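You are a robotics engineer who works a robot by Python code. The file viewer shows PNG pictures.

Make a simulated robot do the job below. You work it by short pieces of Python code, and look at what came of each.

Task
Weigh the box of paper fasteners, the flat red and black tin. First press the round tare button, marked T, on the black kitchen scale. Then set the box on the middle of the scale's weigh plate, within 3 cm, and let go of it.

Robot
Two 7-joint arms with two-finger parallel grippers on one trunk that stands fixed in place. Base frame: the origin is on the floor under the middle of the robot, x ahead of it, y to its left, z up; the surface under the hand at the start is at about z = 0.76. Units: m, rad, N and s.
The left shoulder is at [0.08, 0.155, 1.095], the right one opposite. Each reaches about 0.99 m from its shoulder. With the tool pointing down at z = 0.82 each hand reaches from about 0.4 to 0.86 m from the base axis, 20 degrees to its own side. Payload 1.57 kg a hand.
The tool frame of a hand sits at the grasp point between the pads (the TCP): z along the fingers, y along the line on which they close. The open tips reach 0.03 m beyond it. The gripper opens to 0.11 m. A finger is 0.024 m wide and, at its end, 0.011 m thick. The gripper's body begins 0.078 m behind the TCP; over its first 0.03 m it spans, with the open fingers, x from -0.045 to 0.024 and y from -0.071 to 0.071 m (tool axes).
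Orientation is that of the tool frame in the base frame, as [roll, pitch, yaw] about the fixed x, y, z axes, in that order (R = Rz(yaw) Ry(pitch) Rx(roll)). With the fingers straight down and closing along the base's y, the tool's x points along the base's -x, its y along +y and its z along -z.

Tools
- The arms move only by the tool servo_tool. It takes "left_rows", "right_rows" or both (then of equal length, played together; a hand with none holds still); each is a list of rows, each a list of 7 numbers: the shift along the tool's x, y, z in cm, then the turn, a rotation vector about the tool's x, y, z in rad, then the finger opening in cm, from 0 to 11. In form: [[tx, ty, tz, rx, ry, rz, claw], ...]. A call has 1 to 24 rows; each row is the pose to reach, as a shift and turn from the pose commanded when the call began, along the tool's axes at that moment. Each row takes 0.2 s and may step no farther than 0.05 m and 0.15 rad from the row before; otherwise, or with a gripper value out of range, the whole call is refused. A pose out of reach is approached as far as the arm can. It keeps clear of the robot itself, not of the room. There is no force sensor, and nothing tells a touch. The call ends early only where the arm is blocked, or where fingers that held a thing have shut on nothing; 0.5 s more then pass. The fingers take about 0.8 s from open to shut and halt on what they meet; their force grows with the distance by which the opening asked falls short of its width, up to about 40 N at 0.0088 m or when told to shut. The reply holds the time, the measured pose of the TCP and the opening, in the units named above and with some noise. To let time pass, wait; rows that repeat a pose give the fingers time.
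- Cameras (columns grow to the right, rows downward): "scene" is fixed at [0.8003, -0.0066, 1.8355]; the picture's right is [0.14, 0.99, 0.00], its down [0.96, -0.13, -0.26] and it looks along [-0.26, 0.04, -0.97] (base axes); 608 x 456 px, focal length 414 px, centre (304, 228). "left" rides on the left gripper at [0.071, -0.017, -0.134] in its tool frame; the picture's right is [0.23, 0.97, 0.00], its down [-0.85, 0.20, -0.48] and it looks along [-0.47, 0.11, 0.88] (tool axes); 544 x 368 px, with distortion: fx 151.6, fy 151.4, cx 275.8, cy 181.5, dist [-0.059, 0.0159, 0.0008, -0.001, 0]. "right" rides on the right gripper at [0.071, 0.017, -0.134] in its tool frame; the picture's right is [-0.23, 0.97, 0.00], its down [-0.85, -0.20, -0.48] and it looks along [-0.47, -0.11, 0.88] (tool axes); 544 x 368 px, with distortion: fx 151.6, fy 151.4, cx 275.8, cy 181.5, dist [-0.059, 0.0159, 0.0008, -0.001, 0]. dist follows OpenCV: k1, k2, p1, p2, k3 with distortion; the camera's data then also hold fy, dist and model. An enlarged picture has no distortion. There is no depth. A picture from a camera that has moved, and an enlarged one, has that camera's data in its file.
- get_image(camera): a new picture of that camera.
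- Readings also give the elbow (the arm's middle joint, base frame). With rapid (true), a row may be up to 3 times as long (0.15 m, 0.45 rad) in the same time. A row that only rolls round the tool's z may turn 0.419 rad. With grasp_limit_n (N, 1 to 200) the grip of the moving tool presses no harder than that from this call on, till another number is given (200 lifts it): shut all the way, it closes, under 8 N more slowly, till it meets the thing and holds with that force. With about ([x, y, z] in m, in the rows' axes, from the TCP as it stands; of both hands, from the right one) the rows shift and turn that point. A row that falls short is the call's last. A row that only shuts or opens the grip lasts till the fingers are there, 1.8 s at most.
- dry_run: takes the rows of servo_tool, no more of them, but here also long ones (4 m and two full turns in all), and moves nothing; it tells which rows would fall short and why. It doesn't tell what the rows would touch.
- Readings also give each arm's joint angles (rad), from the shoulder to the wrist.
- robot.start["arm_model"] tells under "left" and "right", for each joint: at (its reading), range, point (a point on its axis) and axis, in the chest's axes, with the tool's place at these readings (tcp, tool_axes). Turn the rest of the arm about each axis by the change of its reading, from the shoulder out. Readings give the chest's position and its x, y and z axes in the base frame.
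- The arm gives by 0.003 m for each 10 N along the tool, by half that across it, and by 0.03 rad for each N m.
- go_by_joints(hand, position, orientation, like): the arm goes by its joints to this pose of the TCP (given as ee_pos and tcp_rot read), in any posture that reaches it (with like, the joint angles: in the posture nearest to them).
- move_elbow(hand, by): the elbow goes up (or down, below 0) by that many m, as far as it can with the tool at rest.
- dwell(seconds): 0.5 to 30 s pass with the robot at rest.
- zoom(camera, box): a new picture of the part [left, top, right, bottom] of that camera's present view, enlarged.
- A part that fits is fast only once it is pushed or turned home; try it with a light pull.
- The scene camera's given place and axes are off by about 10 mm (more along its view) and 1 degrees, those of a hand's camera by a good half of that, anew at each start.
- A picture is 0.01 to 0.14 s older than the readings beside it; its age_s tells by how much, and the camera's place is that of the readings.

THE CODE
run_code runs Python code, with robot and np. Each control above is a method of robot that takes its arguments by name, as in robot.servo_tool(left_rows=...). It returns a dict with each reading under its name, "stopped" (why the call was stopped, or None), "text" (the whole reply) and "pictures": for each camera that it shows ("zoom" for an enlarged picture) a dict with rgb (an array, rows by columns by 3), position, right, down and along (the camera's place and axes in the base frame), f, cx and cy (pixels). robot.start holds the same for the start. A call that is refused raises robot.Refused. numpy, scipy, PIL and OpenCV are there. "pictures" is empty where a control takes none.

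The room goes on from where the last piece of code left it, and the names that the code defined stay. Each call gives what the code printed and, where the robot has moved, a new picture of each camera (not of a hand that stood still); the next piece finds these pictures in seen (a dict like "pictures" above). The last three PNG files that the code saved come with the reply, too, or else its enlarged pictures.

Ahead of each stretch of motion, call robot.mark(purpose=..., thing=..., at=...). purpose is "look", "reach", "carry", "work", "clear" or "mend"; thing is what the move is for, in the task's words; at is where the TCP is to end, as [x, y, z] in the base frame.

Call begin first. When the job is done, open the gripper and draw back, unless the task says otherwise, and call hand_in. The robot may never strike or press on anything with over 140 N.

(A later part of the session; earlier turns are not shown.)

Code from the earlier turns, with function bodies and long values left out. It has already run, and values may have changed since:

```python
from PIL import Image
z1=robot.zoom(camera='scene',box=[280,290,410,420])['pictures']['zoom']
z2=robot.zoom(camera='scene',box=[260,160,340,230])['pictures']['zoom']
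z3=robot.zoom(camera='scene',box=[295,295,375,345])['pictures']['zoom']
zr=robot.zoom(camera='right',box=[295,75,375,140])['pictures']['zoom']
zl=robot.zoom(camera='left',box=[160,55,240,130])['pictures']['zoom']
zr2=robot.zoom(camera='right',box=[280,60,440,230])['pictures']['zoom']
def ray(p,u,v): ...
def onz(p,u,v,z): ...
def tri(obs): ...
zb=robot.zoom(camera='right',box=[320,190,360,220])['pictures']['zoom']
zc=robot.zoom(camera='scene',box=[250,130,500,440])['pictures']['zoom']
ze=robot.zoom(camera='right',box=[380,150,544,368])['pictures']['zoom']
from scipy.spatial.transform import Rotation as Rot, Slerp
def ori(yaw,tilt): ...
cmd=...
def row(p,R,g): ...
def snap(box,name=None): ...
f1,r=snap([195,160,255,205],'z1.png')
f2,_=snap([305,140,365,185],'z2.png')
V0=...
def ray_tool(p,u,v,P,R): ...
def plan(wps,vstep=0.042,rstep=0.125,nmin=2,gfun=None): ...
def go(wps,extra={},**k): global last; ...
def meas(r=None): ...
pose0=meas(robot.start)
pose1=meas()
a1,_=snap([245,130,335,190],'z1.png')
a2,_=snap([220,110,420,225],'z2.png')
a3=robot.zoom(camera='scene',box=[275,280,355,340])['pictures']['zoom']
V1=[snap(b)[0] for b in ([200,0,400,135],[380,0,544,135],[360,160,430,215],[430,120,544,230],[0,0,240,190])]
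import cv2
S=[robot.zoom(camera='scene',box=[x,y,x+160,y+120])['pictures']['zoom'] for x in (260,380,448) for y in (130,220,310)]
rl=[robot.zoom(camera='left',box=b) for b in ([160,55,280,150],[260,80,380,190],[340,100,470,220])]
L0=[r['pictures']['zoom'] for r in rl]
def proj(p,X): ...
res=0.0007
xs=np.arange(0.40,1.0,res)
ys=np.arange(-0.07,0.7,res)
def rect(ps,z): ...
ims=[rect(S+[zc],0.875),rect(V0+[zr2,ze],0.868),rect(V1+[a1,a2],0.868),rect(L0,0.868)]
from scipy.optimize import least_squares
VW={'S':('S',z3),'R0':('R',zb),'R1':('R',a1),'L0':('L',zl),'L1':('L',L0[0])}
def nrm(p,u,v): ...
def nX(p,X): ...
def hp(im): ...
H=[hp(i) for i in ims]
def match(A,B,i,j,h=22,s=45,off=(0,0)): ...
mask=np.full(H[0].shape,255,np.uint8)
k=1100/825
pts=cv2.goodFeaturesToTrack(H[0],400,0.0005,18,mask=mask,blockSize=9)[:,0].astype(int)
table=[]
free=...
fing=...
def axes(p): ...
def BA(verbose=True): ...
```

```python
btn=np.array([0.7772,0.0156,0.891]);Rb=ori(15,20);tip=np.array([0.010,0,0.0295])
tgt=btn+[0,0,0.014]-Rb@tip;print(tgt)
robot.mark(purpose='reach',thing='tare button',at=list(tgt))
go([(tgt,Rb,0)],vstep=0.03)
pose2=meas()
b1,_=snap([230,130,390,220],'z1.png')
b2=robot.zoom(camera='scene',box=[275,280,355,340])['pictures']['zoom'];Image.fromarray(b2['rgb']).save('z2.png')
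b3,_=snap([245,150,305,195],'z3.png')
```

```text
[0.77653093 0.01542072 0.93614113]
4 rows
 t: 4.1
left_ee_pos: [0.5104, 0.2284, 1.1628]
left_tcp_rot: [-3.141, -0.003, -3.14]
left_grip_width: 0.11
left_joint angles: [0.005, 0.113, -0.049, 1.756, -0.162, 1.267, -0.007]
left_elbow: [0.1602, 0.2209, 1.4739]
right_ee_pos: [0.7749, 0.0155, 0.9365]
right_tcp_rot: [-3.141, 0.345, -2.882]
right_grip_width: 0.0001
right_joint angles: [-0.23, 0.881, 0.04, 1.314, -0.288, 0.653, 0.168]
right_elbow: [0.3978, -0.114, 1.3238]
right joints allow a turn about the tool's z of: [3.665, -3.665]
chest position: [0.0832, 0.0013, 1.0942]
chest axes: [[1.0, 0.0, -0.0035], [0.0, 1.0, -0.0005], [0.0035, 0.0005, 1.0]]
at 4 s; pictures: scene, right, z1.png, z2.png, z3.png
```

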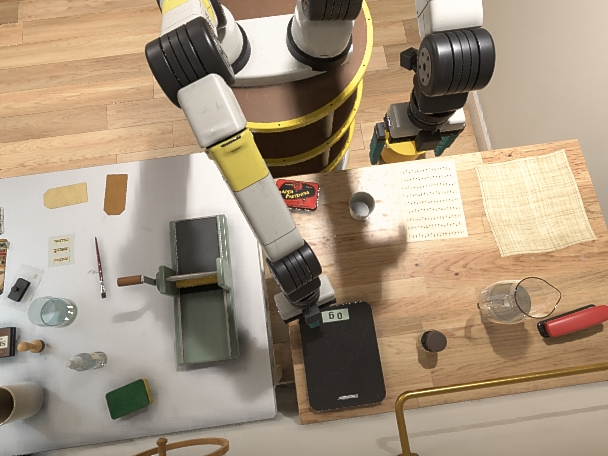

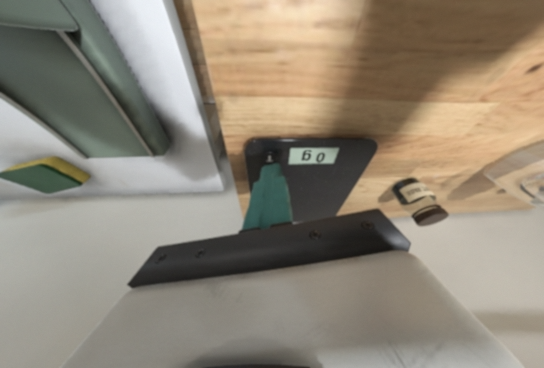

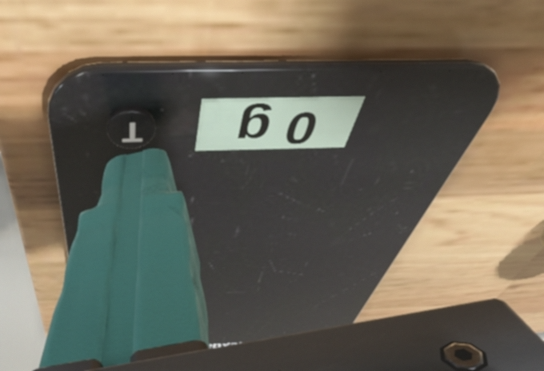

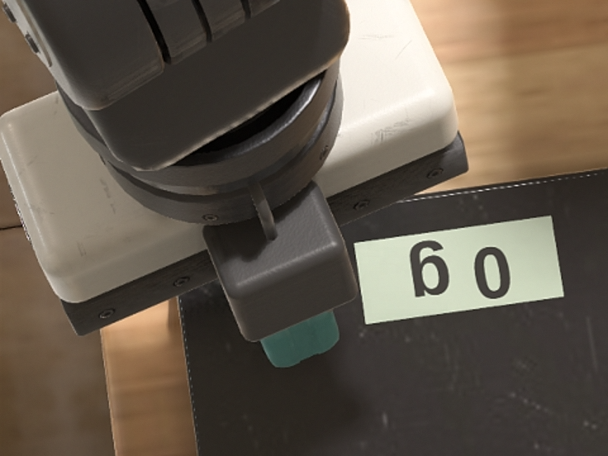

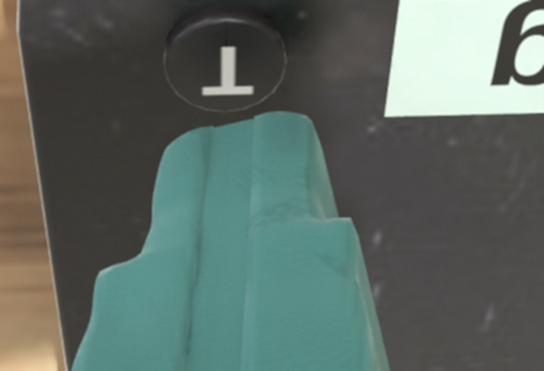

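```python
VW['R2']=('R',b1)
free['Tj']['R2']=nrm(b3,228,90);free['Te']['R2']=nrm(b3,228,47)
for i,uv in enumerate([(202,98.5),(365,96.5),(345,147),(195.5,150)]): free[f'd{i}']['R2']=nrm(b1,*uv)
fing.append(('R2',pose2,nrm(b3,233,123),(1,0)))
V2=[snap(b)[0] for b in ([200,0,400,135],[380,0,544,135],[380,90,544,200])]
def addview(nm,ps,off=(22,6)):
    B=hp(rect(ps,0.868));c=0
    for ob in table:
        X=onz(z3,z3['cx']+z3['f']*ob['S'][0],z3['cy']+z3['f']*ob['S'][1],0.875);i=int(round((X[0]-xs[0])/res));j=int(round((X[1]-ys[0])/res))
        m=match(H[0],B,i,j,s=20,off=off)
        if m: ob[nm]=nX(VW[nm][1],[xs[0]+m[0]*res,ys[0]+m[1]*res,0.868]);c+=1
    print('matches',c)
addview('R2',V2)
x,C,PT=BA()
print('tip',pose2[0]+pose2[1]@tip)
def onzC(n,uv,z):
    o,R=C[n];d=R@np.r_[uv,1];return o+d*(z-o[2])/d[2]
zt=PT['Tj'][2]
print('btn rim',[onzC('R2',nrm(b3,*uv),zt).round(4) for uv in [(164,62),(286,62),(225,20),(225,111)]])
print('btn scene',onzC('S',nrm(a3,277,295),zt))
print('scale',[onzC('S',nrm(z1,u,v),PT['d0'][2]).round(4) for u,v in [(138,72),(394,35),(453,393),(184,430)]])
```

```text
matches 64
cost 161.6177774510579 1692
[[ 0.0103  0.0001 -0.0212 -0.0143 -0.0103 -0.0025]
 [ 0.003  -0.0026  0.0025  0.0066 -0.0019  0.0041]
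 [-0.0044  0.0064 -0.0003 -0.0039 -0.0047  0.0052]] [0.8709 0.0115 0.0294]
sd [0.0042 0.0034 0.0027 0.0038 0.0046 0.0027 0.0006 0.001  0.0016 0.0016
 0.0019 0.0023 0.002  0.0023 0.0016 0.0044 0.0037 0.003  0.0021 0.0005
 0.0014]
Tj [0.7802 0.0154 0.8916] [ 0.2 -0.1 -0.1 -0.1 -0.1  0.1  0.1 -0. ]
Te [0.7717 0.0154 0.8922] [-0.3 -0.  -0.3  0.2 -0.2  0.2  0.5 -0.2]
d0 [0.7637 0.0399 0.8897] [-0.2  0.1 -0.1 -0.3  0.2  0.2]
d1 [0.764  0.1001 0.889 ] [-0.4  0.3  0.5  0.4 -0.  -0.4]
d2 [0.7878 0.1004 0.8893] [ 0.4 -0.3 -0.3  0.3 -0.1 -0.1]
d3 [0.788  0.0402 0.8892] [-0.1  0.1  0.1 -0.5  0.   0.4]
6d [0.4922 0.0358 0.8934] [-0.3 -0.1  0.2 -0.1  0.3  0.3]
no3 [0.4519 0.0246 0.8941] [-0.1 -0.2 -0.1  0.   0.2  0.5]
ringL [0.4673 0.0196 0.8942] [-0.   0.3  0.3 -0.1 -0.2 -0.4]
ringR [0.4653 0.0326 0.894 ] [ 0.3  0.1 -0.1 -0.2 -0.4 -0.2]
fing [-0.5 -0.3 -0.  -0.7 -0.2  0.4  0.1  0.8  1.3  1.1 -0.1 -0.9]
tip [0.77545157 0.0156284  0.90535631]
btn rim [array([0.7748, 0.006 , 0.8916]), array([0.7752, 0.0238, 0.8916]), array([0.7675, 0.0148, 0.8916]), array([0.7843, 0.015 , 0.8916])]
btn scene [0.77608417 0.01496641 0.89160175]
scale [array([ 0.7535, -0.0138,  0.8897]), array([0.7521, 0.1557, 0.8897]), array([0.9727, 0.1544, 0.8897]), array([ 0.972 , -0.0134,  0.8897])]
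at 4 s; pictures: 050_zoom.png, 051_zoom.png, 052_zoom.png
```

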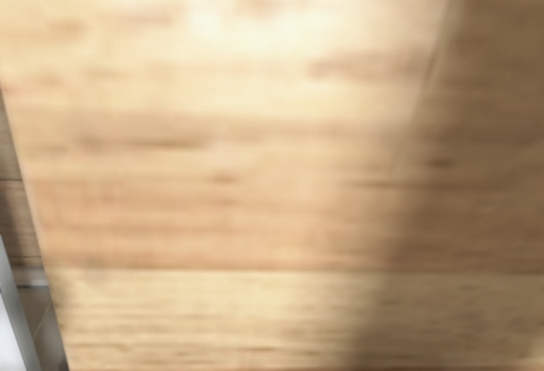

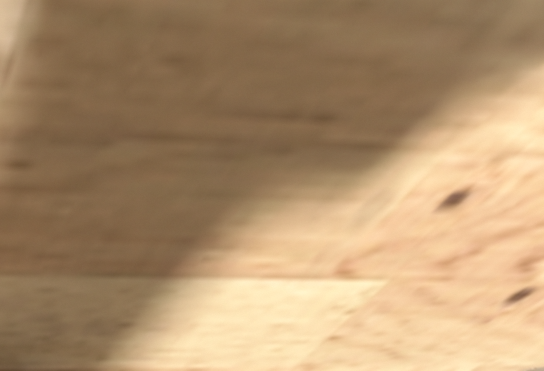

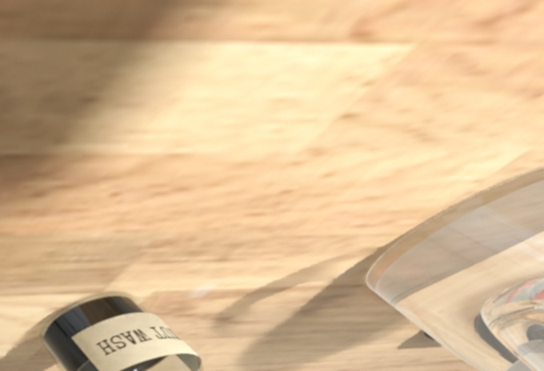

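```python
tgt=cmd['p']+[0.0003,-0.0005,-0.018]
robot.mark(purpose='work',thing='tare button',at=list(tgt))
go([(tgt,Rb,0)],vstep=0.007)
pose3=meas();print(tgt,pose3[0]+pose3[1]@tip)
c1,_=snap([230,130,390,220],'z1.png')
c3,_=snap([240,140,300,185],'z3.png')
```

```text
4 rows
 t: 5.3
left_ee_pos: [0.5098, 0.2278, 1.1628]
left_tcp_rot: [-3.141, -0.003, -3.14]
left_grip_width: 0.11
left_joint angles: [0.005, 0.113, -0.049, 1.754, -0.161, 1.267, -0.007]
left_elbow: [0.1625, 0.2191, 1.4764]
right_ee_pos: [0.7744, 0.0156, 0.9208]
right_tcp_rot: [3.141, 0.35, -2.88]
right_grip_width: 0.0001
right_joint angles: [-0.229, 0.901, 0.035, 1.325, -0.291, 0.62, 0.169]
right_elbow: [0.4019, -0.1139, 1.3167]
right joints allow a turn about the tool's z of: [3.665, -3.665]
chest position: [0.083, 0.0013, 1.0942]
chest axes: [[1.0, 0.0, -0.0033], [0.0, 1.0, -0.0006], [0.0033, 0.0006, 1.0]]
[0.77683093 0.01492072 0.91814113] [0.77509268 0.01580355 0.88965953]
at 5 s; pictures: scene, right, z1.png, z3.png
```

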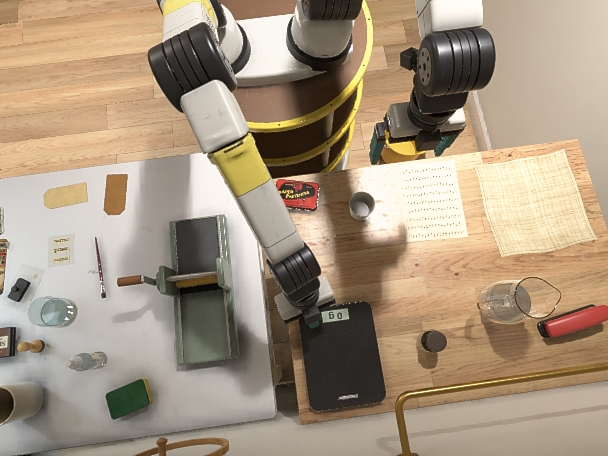

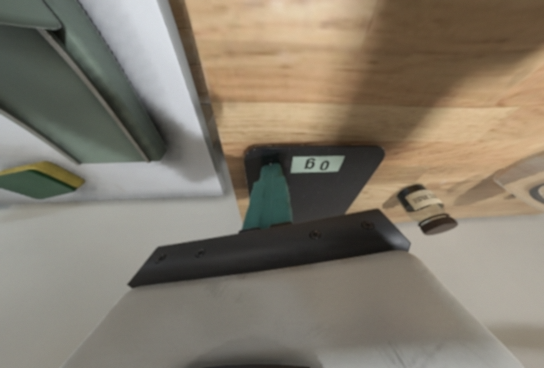

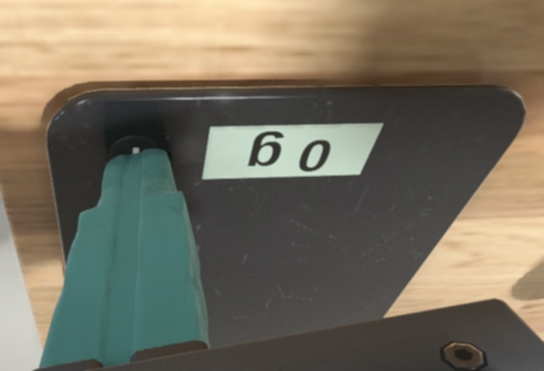

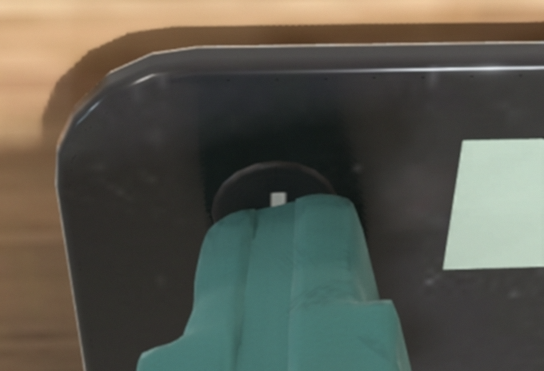

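```python
VW['R3']=('R',c1)
for i,uv in enumerate([(210.5,126.5),(383.5,123),(360,174.5),(202.5,178.5)]): free[f'd{i}']['R3']=nrm(c1,*uv)
free['d0']['R3']=nrm(c3,463,140);free['d3']['R3']=nrm(c3,444,269)
x,C,PT=BA(False)
Te=PT['Te'];print(Te,PT['d0'])
for n,uv in [('R2',nrm(b3,228,47)),('R3',nrm(c3,278.5,192.5))]:
    o,R=C[n];d=R@np.r_[uv,1];print(n,o+d*(Te[0]-o[0])/d[0])
def gam(a): return (255*(a/255.)**0.5).astype('uint8')
Image.fromarray(np.hstack([gam(b3['rgb'][0:150,125:325]),gam(c3['rgb'][120:270,175:375])])).resize((1200,450),Image.BICUBIC).save('z1.png')
tin=np.array([onzC('R0',nrm(zr,u,v),0.893) for u,v in [(157,122),(394,126),(356,293),(136,290)]]);print(tin,tin.mean(0))
tinS=np.array([onzC('S',nrm(z2,u,v),0.893) for u,v in [(152,124),(432,148),(414,322),(130,293)]]);print(tinS,tinS.mean(0))
```

```text
[0.77211137 0.01532694 0.89191583] [0.76408293 0.03990993 0.88936999]
R2 [0.77211137 0.01520209 0.89198492]
R3 [0.77211137 0.0153886  0.88986945]
[[ 0.42792071 -0.02424701  0.893     ]
 [ 0.45398308  0.0785029   0.893     ]
 [ 0.52259013  0.0622499   0.893     ]
 [ 0.49635266 -0.04200297  0.893     ]] [0.47521165 0.01862571 0.893     ]
[[ 0.43015056 -0.02415857  0.893     ]
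 [ 0.45419243  0.07982479  0.893     ]
 [ 0.5213614   0.06344416  0.893     ]
 [ 0.49579658 -0.04012853  0.893     ]] [0.47537524 0.01974546 0.893     ]
at 5 s; pictures: z1.png
```

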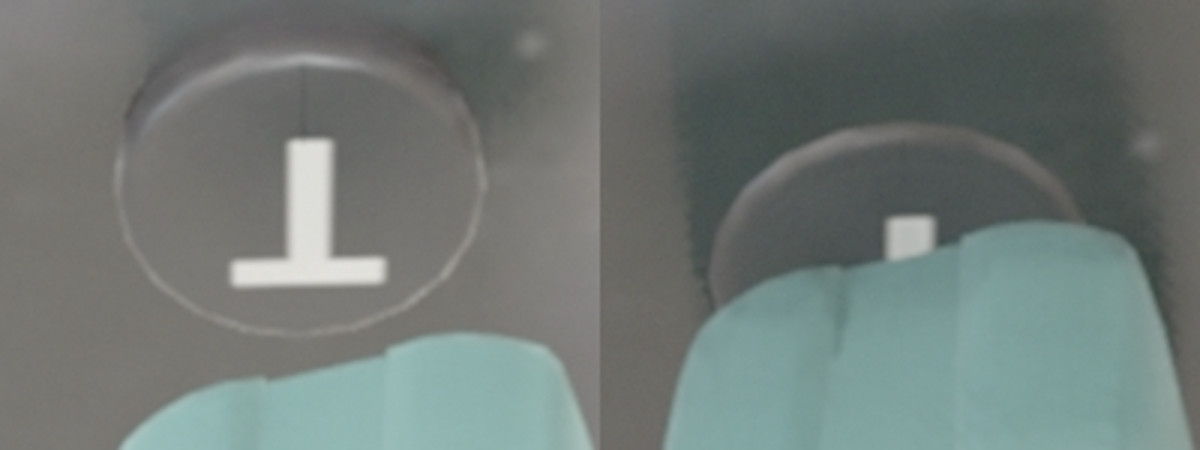

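```python
tc=np.array([0.4753,0.0192]);Rg=ori(76.3,20)
G=np.r_[tc-(Rg@[0.001,0,0.022])[:2],0.9065];print(G)
hov=G-Rg[:,2]*0.06
robot.mark(purpose='reach',thing='box of paper fasteners',at=list(hov))
w=[(cmd['p']+[-0.004,0,0.04],Rb,0),([0.64,0.003,1.0],ori(45,20),8),(hov,Rg,10)]
print(plan(w)[1].round(3))
go(w)
pose4=meas()
d1,_=snap([190,90,370,215],'z1.png')
d2=robot.zoom(camera='scene',box=[280,290,410,420])['pictures']['zoom'];Image.fromarray(d2['rgb']).save('z2.png')
d3=robot.zoom(camera='scene',box=[240,150,360,240])['pictures']['zoom'];Image.fromarray(d3['rgb']).save('z3.png')
```

```text
[0.47374048 0.01280259 0.9065    ]
[[ 0.777  0.015  0.918]
 [ 0.776  0.015  0.94 ]
 [ 0.769  0.015  0.965]
 [ 0.741  0.012  0.982]
 [ 0.699  0.008  0.994]
 [ 0.654  0.004  1.   ]
 [ 0.613  0.001  0.999]
 [ 0.571 -0.002  0.994]
 [ 0.526 -0.004  0.983]
 [ 0.488 -0.006  0.971]
 [ 0.469 -0.007  0.963]]
10 rows
 t: 8.0
left_ee_pos: [0.5102, 0.2262, 1.1632]
left_tcp_rot: [-3.141, -0.003, -3.14]
left_grip_width: 0.11
left_joint angles: [0.005, 0.117, -0.049, 1.752, -0.161, 1.267, -0.007]
left_elbow: [0.1643, 0.2206, 1.4726]
right_ee_pos: [0.4663, -0.0077, 0.963]
right_tcp_rot: [3.14, 0.344, -1.812]
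right_grip_width: 0.101
right_joint angles: [0.332, 0.377, 0.641, 2.272, -0.171, 0.442, -0.929]
right_elbow: [0.2516, -0.2444, 1.4374]
right joints allow a turn about the tool's z of: [5.236, -2.967]
chest position: [0.0821, -0.0001, 1.0948]
chest axes: [[1.0, 0.0, -0.0028], [0.0, 1.0, -0.0002], [0.0028, 0.0002, 1.0]]
at 8 s; pictures: scene, right, z1.png, z2.png, z3.png
```

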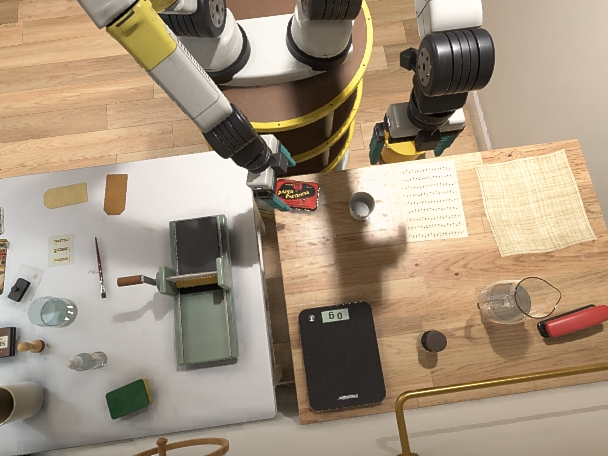

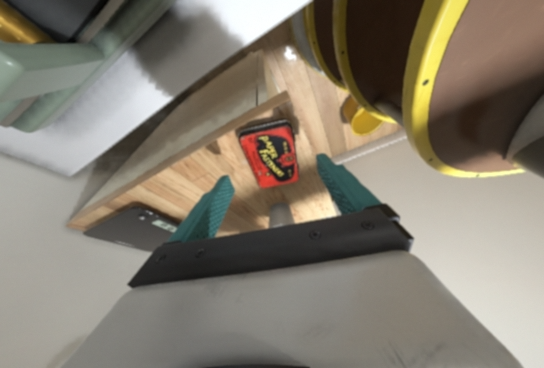

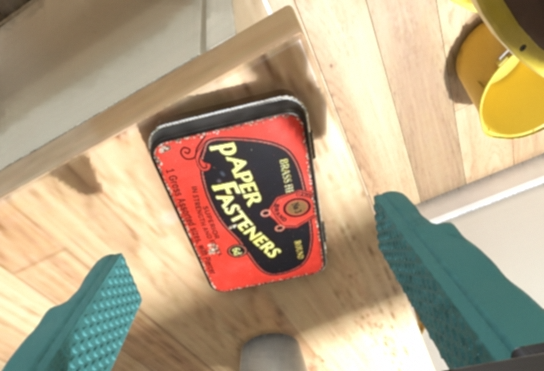

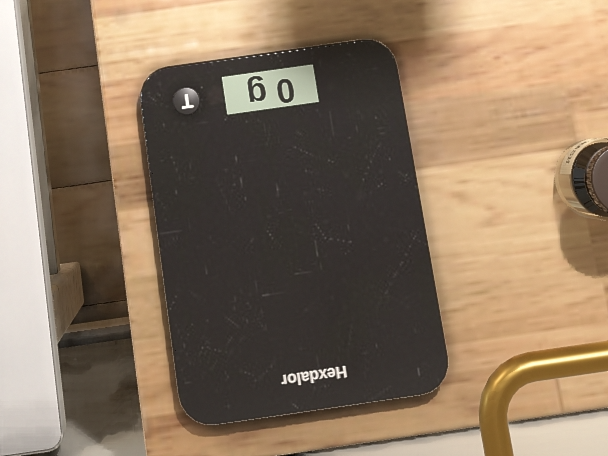

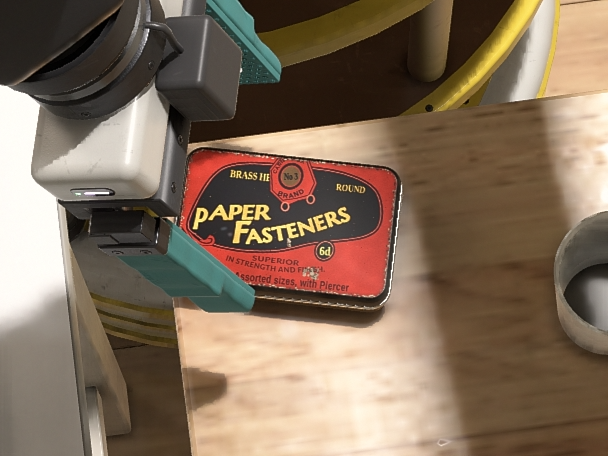

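```python
e1,_=snap([225,105,315,195],'z1.png')
e2,_=snap([230,110,305,150],'z2.png')
VW['R4']=('R',d1)
for k_,uv in [('6d',(236,251.5)),('no3',(297,208)),('ringL',(265,213)),('ringR',(279,228))]: free[k_]['R4']=nrm(d1,*uv)
x,C,PT=BA()
zt=PT['ringL'][2]-0.001
tin=np.array([onzC('R0',nrm(zr,u,v),zt) for u,v in [(157,122),(394,126),(356,293),(136,290)]]);print(tin.mean(0))
tinS=np.array([onzC('S',nrm(z2,u,v),zt) for u,v in [(152,124),(432,148),(414,322),(130,293)]]);print(tinS.mean(0))
tin4=np.array([onzC('R4',nrm(d1,u,v),zt) for u,v in [(147,143),(303,106),(326,270),(213,295)]]);print(tin4,tin4.mean(0))
```

```text
cost 163.26142412694847 1720
[[ 0.0099 -0.0001 -0.0214 -0.0141 -0.0098 -0.0015]
 [ 0.0032 -0.0027  0.0019  0.007  -0.0022  0.0049]
 [-0.0042  0.0068 -0.0007 -0.0037 -0.0051  0.0061]] [0.8715 0.0115 0.0292]
sd [0.0041 0.0034 0.0025 0.0037 0.0046 0.0026 0.0005 0.001  0.0013 0.0016
 0.0018 0.0022 0.0019 0.0023 0.0015 0.0044 0.0037 0.003  0.0018 0.0005
 0.0013]
Tj [0.7799 0.0153 0.8921] [ 0.2 -0.1 -0.1 -0.1 -0.2  0.1  0.  -0. ]
Te [0.7714 0.0153 0.8927] [-0.3 -0.  -0.3  0.1 -0.2  0.2  0.4 -0.1]
d0 [0.7634 0.0399 0.8902] [-0.2  0.1 -0.1 -0.3  0.2  0.2 -0.  -0. ]
d1 [0.7638 0.1    0.8894] [-0.4  0.3  0.4  0.4 -0.1 -0.5  0.1  0.1]
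d2 [0.7876 0.1002 0.8898] [ 0.4 -0.2 -0.5  0.3 -0.3 -0.1  0.5 -0.1]
d3 [0.7876 0.0401 0.8898] [-0.   0.   0.2 -0.5  0.1  0.5 -0.2 -0.1]
6d [0.4921 0.036  0.8946] [-0.3 -0.2  0.7  0.3  0.   0.5  0.2 -0.3]
no3 [0.4518 0.0248 0.895 ] [-0.1 -0.3  0.1  0.1  0.2  0.5  0.  -0.1]
ringL [0.4671 0.0198 0.8949] [-0.1  0.2  0.4 -0.2 -0.1 -0.5 -0.2  0. ]
ringR [0.4651 0.0327 0.8945] [ 0.2  0.2 -0.3 -0.2 -0.2 -0.2  0.   0.1]
fing [-0.5 -0.2  0.  -0.5 -0.5  0.5 -0.1  0.9  1.3  1.  -0.  -0.9]
[0.47489247 0.01868238 0.89387294]
[0.47502076 0.0198305  0.89387294]
[[ 0.49422674 -0.03888601  0.89387294]
 [ 0.42947959 -0.02208384  0.89387294]
 [ 0.45492354  0.07668233  0.89387294]
 [ 0.52181762  0.06169945  0.89387294]] [0.47511187 0.01935298 0.89387294]
at 8 s; pictures: z1.png, z2.png
```

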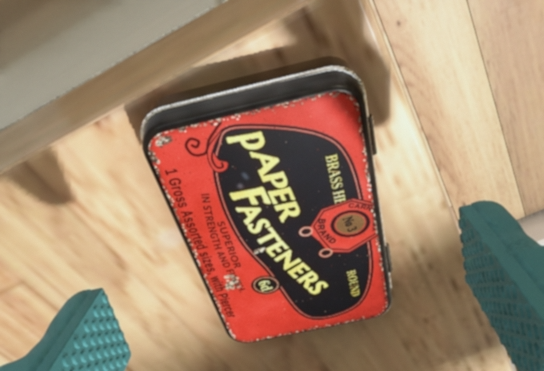

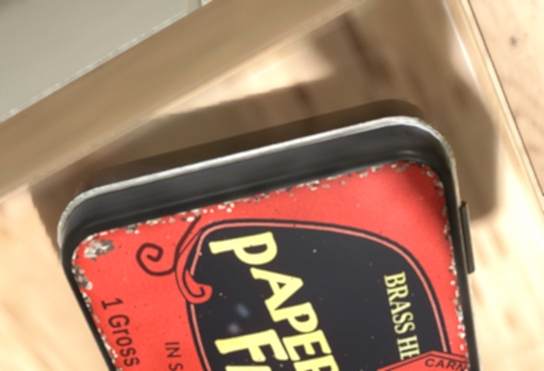

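```python
G=np.r_[np.array([0.476,0.0195])-(Rg@[0.001,0,0.024])[:2],0.9068]
robot.mark(purpose='reach',thing='box of paper fasteners',at=list(G))
go([(G,Rg,9.4)],vstep=0.02)
print(G)
last=robot.servo_tool(right_rows=[[0,0,0,0,0,0,0]],grasp_limit_n=22);cmd['g']=0;print(last['text'])
pose5=meas()
g1,_=snap([200,105,350,225],'z1.png')
g3=robot.zoom(camera='scene',box=[240,150,360,240])['pictures']['zoom'];Image.fromarray(g3['rgb']).save('z3.png')
```

```text
4 rows
 t: 9.3
left_ee_pos: [0.51, 0.2263, 1.1633]
left_tcp_rot: [-3.141, -0.003, -3.14]
left_grip_width: 0.11
left_joint angles: [0.005, 0.115, -0.049, 1.754, -0.162, 1.267, -0.007]
left_elbow: [0.1632, 0.2228, 1.4774]
right_ee_pos: [0.4727, 0.0128, 0.9072]
right_tcp_rot: [-3.14, 0.345, -1.808]
right_grip_width: 0.0951
right_joint angles: [0.159, 0.513, 0.476, 2.279, -0.291, 0.281, -0.815]
right_elbow: [0.3009, -0.2223, 1.4124]
right joints allow a turn about the tool's z of: [5.236, -2.967]
chest position: [0.0822, -0.0001, 1.0947]
chest axes: [[1.0, 0.0, -0.0029], [0.0, 1.0, -0.0002], [0.0029, 0.0002, 1.0]]
[0.47427847 0.01243801 0.9068    ]
t: 10.9
left_ee_pos: [0.5102, 0.2263, 1.1632]
left_tcp_rot: [-3.141, -0.003, -3.14]
left_grip_width: 0.11
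left_joint angles: [0.005, 0.115, -0.049, 1.752, -0.161, 1.267, -0.007]
left_elbow: [0.1636, 0.218, 1.4757]
right_ee_pos: [0.4732, 0.0128, 0.9073]
right_tcp_rot: [3.14, 0.351, -1.808]
right_grip_width: 0.0707
right_joint angles: [0.171, 0.517, 0.487, 2.278, -0.286, 0.283, -0.824]
right_elbow: [0.304, -0.228, 1.4112]
right joints allow a turn about the tool's z of: [5.236, -2.967]
chest position: [0.0822, -0.0001, 1.0948]
chest axes: [[1.0, 0.0, -0.0028], [0.0, 1.0, -0.0002], [0.0028, 0.0002, 1.0]]
at 11 s; pictures: scene, right, z1.png, z3.png
```

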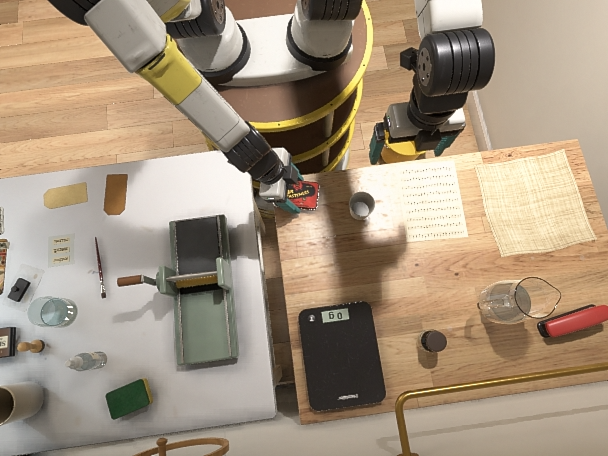

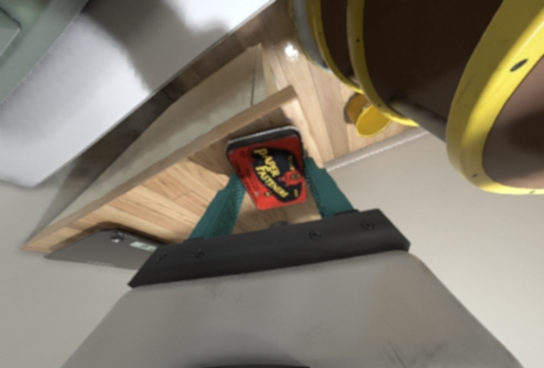

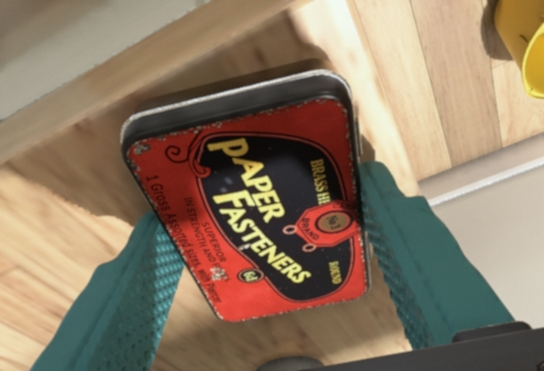

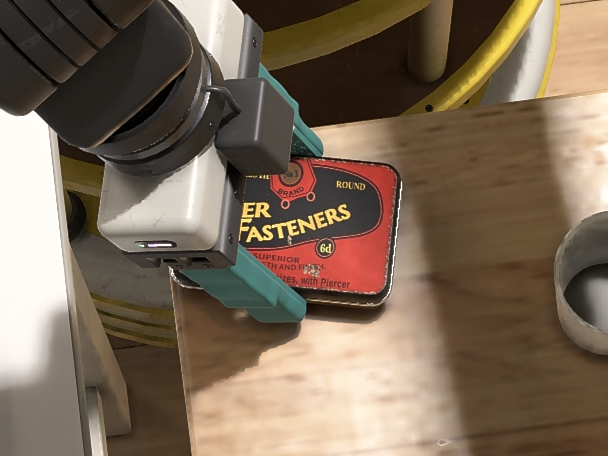

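```python
Rp=ori(0,20)
tin_tool=pose5[1].T@(np.array([0.4742,0.0196,0.883])-pose5[0]);print(tin_tool)
goal=np.array([0.872,0.0705,0.883+0.0183])
Pp=goal-Rp@tin_tool;print(Pp)
print(robot.dry_run(right_rows=[row(G+[0,0,0.04],Rg,0),row([0.68,0.04,0.975],ori(35,20),0),row(Pp+[0,0,0.02],Rp,0),row(Pp,Rp,0)])['text'])
robot.mark(purpose='carry',thing='box of paper fasteners',at=list(Pp))
go([(G+[0.004,0,0.035],Rg,0)],vstep=0.02)
h1,_=snap([200,105,350,225],'z1.png')
```

```text
[0.00192798 0.00058581 0.0251728 ]
[0.8652021  0.06991419 0.9256141 ]
every row is in reach
2 rows
 t: 11.9
left_ee_pos: [0.5104, 0.2263, 1.1631]
left_tcp_rot: [-3.141, -0.003, -3.14]
left_grip_width: 0.11
left_joint angles: [0.005, 0.117, -0.049, 1.752, -0.161, 1.267, -0.007]
left_elbow: [0.1636, 0.218, 1.4757]
right_ee_pos: [0.4777, 0.0116, 0.9412]
right_tcp_rot: [-3.141, 0.347, -1.809]
right_grip_width: 0.0707
right_joint angles: [0.23, 0.449, 0.571, 2.246, -0.232, 0.389, -0.853]
right_elbow: [0.2767, -0.2355, 1.4251]
right joints allow a turn about the tool's z of: [5.236, -2.967]
chest position: [0.0823, -0.0001, 1.0947]
chest axes: [[1.0, 0.0, -0.0029], [0.0, 1.0, -0.0002], [0.0029, 0.0002, 1.0]]
at 12 s; pictures: scene, right, z1.png
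```

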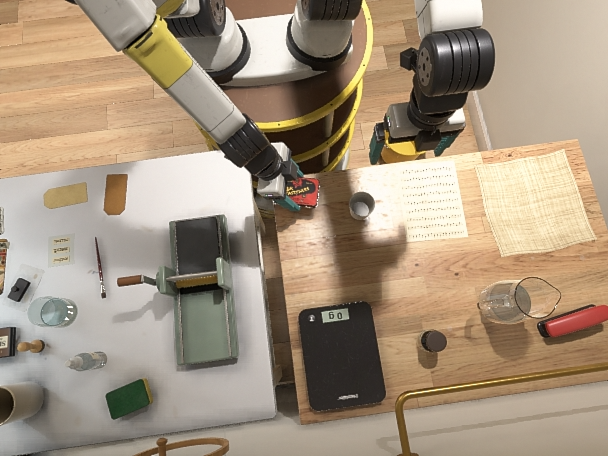

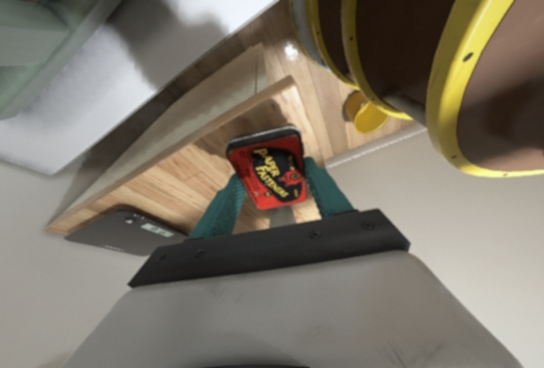

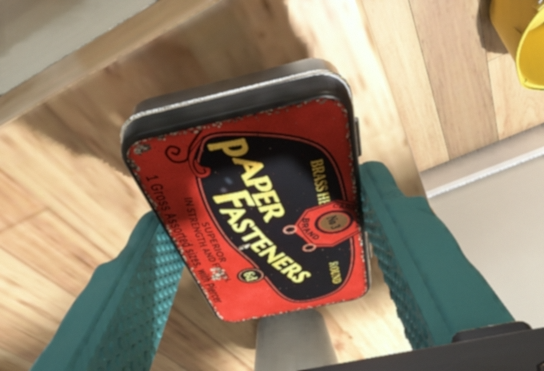

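```python
w=[([0.68,0.042,0.972],ori(35,20),0),(Pp+[0,0,0.016],Rp,0)]
print(plan(w)[1].round(3))
go(w)
i1,_=snap([200,105,350,225],'z1.png')
i2=robot.zoom(camera='scene',box=[280,290,410,420])['pictures']['zoom'];Image.fromarray(i2['rgb']).save('z2.png')
```

```text
[[0.478 0.012 0.942]
 [0.493 0.015 0.947]
 [0.524 0.019 0.955]
 [0.563 0.025 0.963]
 [0.603 0.031 0.968]
 [0.644 0.037 0.971]
 [0.685 0.043 0.972]
 [0.726 0.049 0.97 ]
 [0.769 0.055 0.964]
 [0.812 0.062 0.955]
 [0.847 0.067 0.947]
 [0.865 0.07  0.942]]
11 rows
 t: 15.2
left_ee_pos: [0.5099, 0.2281, 1.1631]
left_tcp_rot: [-3.14, -0.003, -3.14]
left_grip_width: 0.11
left_joint angles: [0.005, 0.113, -0.049, 1.756, -0.161, 1.267, -0.007]
left_elbow: [0.1615, 0.2193, 1.4742]
right_ee_pos: [0.8665, 0.0699, 0.9432]
right_tcp_rot: [-3.137, 0.35, -3.14]
right_grip_width: 0.0707
right_joint angles: [-0.351, 1.288, -0.115, 0.482, -0.171, 1.091, 0.363]
right_elbow: [0.4455, -0.0396, 1.1846]
right joints allow a turn about the tool's z of: [2.793, -3.491]
chest position: [0.0831, 0.0007, 1.0944]
chest axes: [[1.0, 0.0, -0.0037], [0.0, 1.0, -0.0008], [0.0037, 0.0008, 1.0]]
at 15 s; pictures: scene, right, z1.png, z2.png
```

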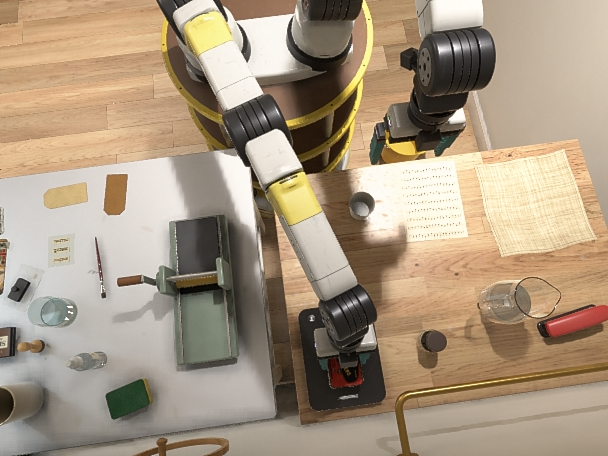

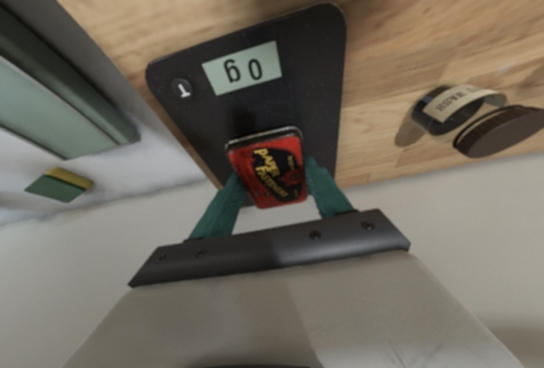

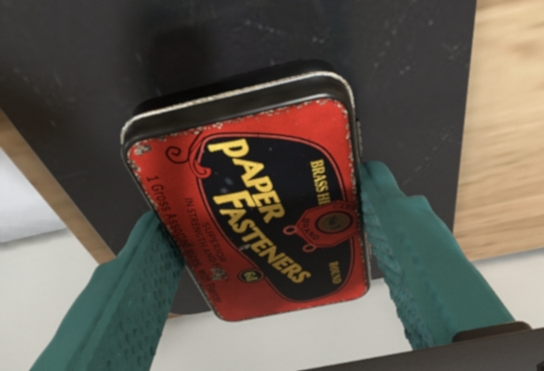

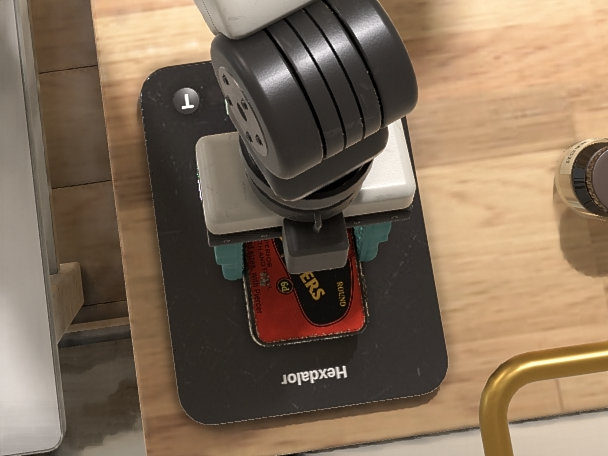

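```python
go([(Pp+[0,0,-0.001],Rp,0)],vstep=0.007)
j1,_=snap([140,20,360,225],'z1.png')
```

```text
4 rows
 t: 16.3
left_ee_pos: [0.5098, 0.2281, 1.1631]
left_tcp_rot: [-3.14, -0.003, -3.14]
left_grip_width: 0.11
left_joint angles: [0.005, 0.113, -0.049, 1.756, -0.161, 1.267, -0.007]
left_elbow: [0.1615, 0.2193, 1.4742]
right_ee_pos: [0.8635, 0.0701, 0.9262]
right_tcp_rot: [-3.137, 0.35, -3.14]
right_grip_width: 0.0707
right_joint angles: [-0.351, 1.293, -0.117, 0.524, -0.173, 1.047, 0.372]
right_elbow: [0.4471, -0.0391, 1.1835]
right joints allow a turn about the tool's z of: [2.793, -3.491]
chest position: [0.083, 0.0007, 1.0944]
chest axes: [[1.0, 0.0, -0.0037], [0.0, 1.0, -0.0008], [0.0037, 0.0008, 1.0]]
at 16 s; pictures: scene, right, z1.png
```

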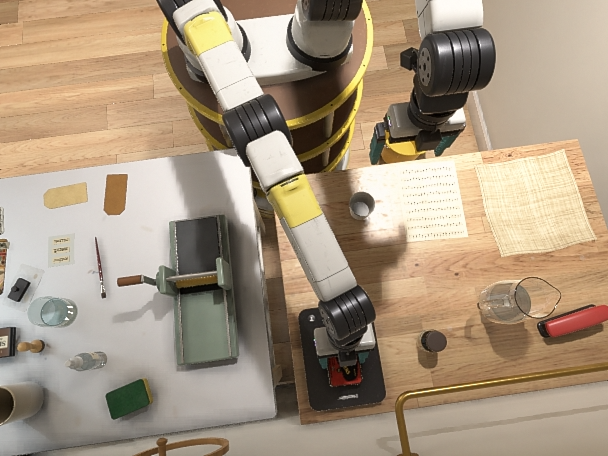

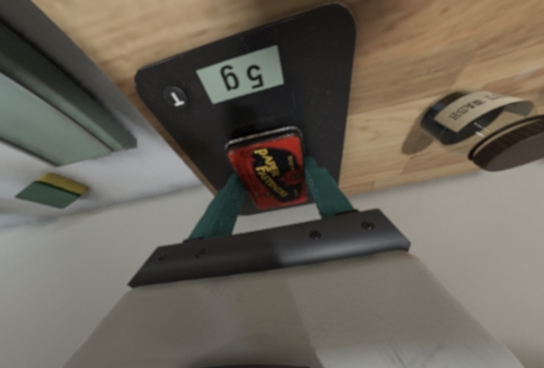

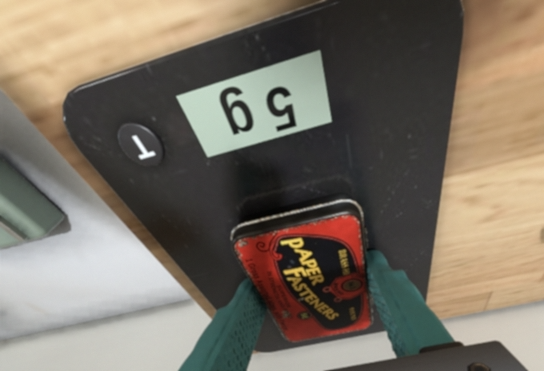

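```python
end=[0.69,-0.04,1.06]
robot.mark(purpose='clear',thing='box of paper fasteners',at=end)
last=robot.servo_tool(right_rows=[[0,0,0,0,0,0,9.8]]);cmd['g']=9.8;print(last['right_grip_width'],last['right_ee_pos'])
if last['right_grip_width']>0.09:
    go([(cmd['p']-Rp[:,2]*0.055,Rp,9.8),(end,Rp,9.8)])
k1=robot.zoom(camera='scene',box=[280,290,410,420])['pictures']['zoom'];Image.fromarray(k1['rgb']).save('z2.png')
```

```text
0.0978 [0.8645, 0.0705, 0.925]
8 rows
 t: 19.8
left_ee_pos: [0.5098, 0.2277, 1.1631]
left_tcp_rot: [-3.141, -0.003, -3.14]
left_grip_width: 0.11
left_joint angles: [0.005, 0.115, -0.049, 1.754, -0.161, 1.267, -0.007]
left_elbow: [0.1621, 0.2183, 1.47]
right_ee_pos: [0.6891, -0.0402, 1.0623]
right_tcp_rot: [-3.136, 0.348, 3.141]
right_grip_width: 0.0978
right_joint angles: [-0.398, 0.513, -0.175, 1.609, -0.232, 0.735, 0.379]
right_elbow: [0.2908, -0.1263, 1.427]
right joints allow a turn about the tool's z of: [3.491, -3.84]
chest position: [0.0829, 0.0011, 1.0948]
chest axes: [[1.0, -0.0001, -0.0031], [0.0001, 1.0, -0.0005], [0.0031, 0.0005, 1.0]]
at 20 s; pictures: scene, right, z2.png
```

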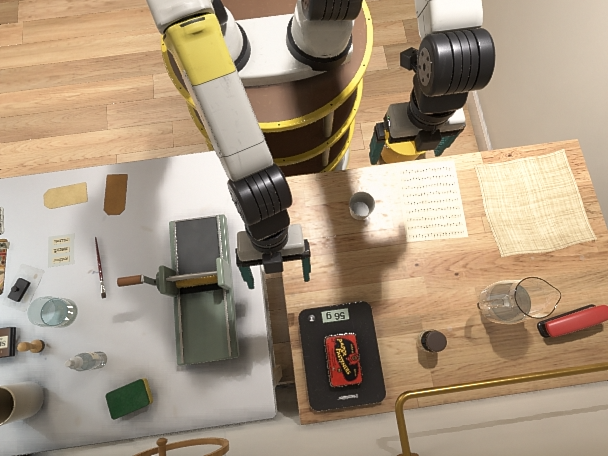

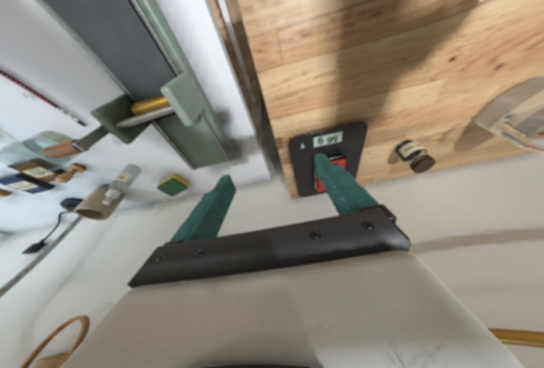

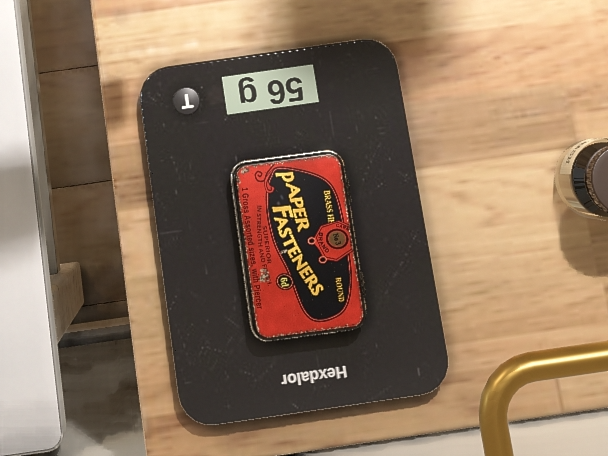

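```python
t=np.mean([onzC('S',nrm(k1,u,v),0.912) for u,v in [(230,162),(341,151),(366,328),(253,341)]],0)
s=np.mean([onzC('S',nrm(k1,u,v),0.8897) for u,v in [(138,72),(394,35),(453,393),(184,430)]],0)
print(t,s,np.linalg.norm((t-s)[:2]))
k2=robot.zoom(camera='scene',box=[295,295,375,345])['pictures']['zoom'];Image.fromarray(k2['rgb']).rotate(180).save('z2.png')
```

```text
[0.87143941 0.07086047 0.912     ] [0.86230331 0.07056374 0.8897    ] 0.009140926171081152
at 20 s; pictures: z2.png
```

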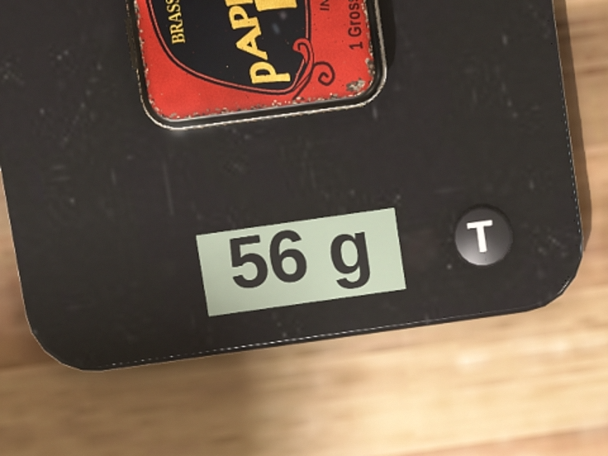

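Request:
hand_in()

```text
Handed in.
```

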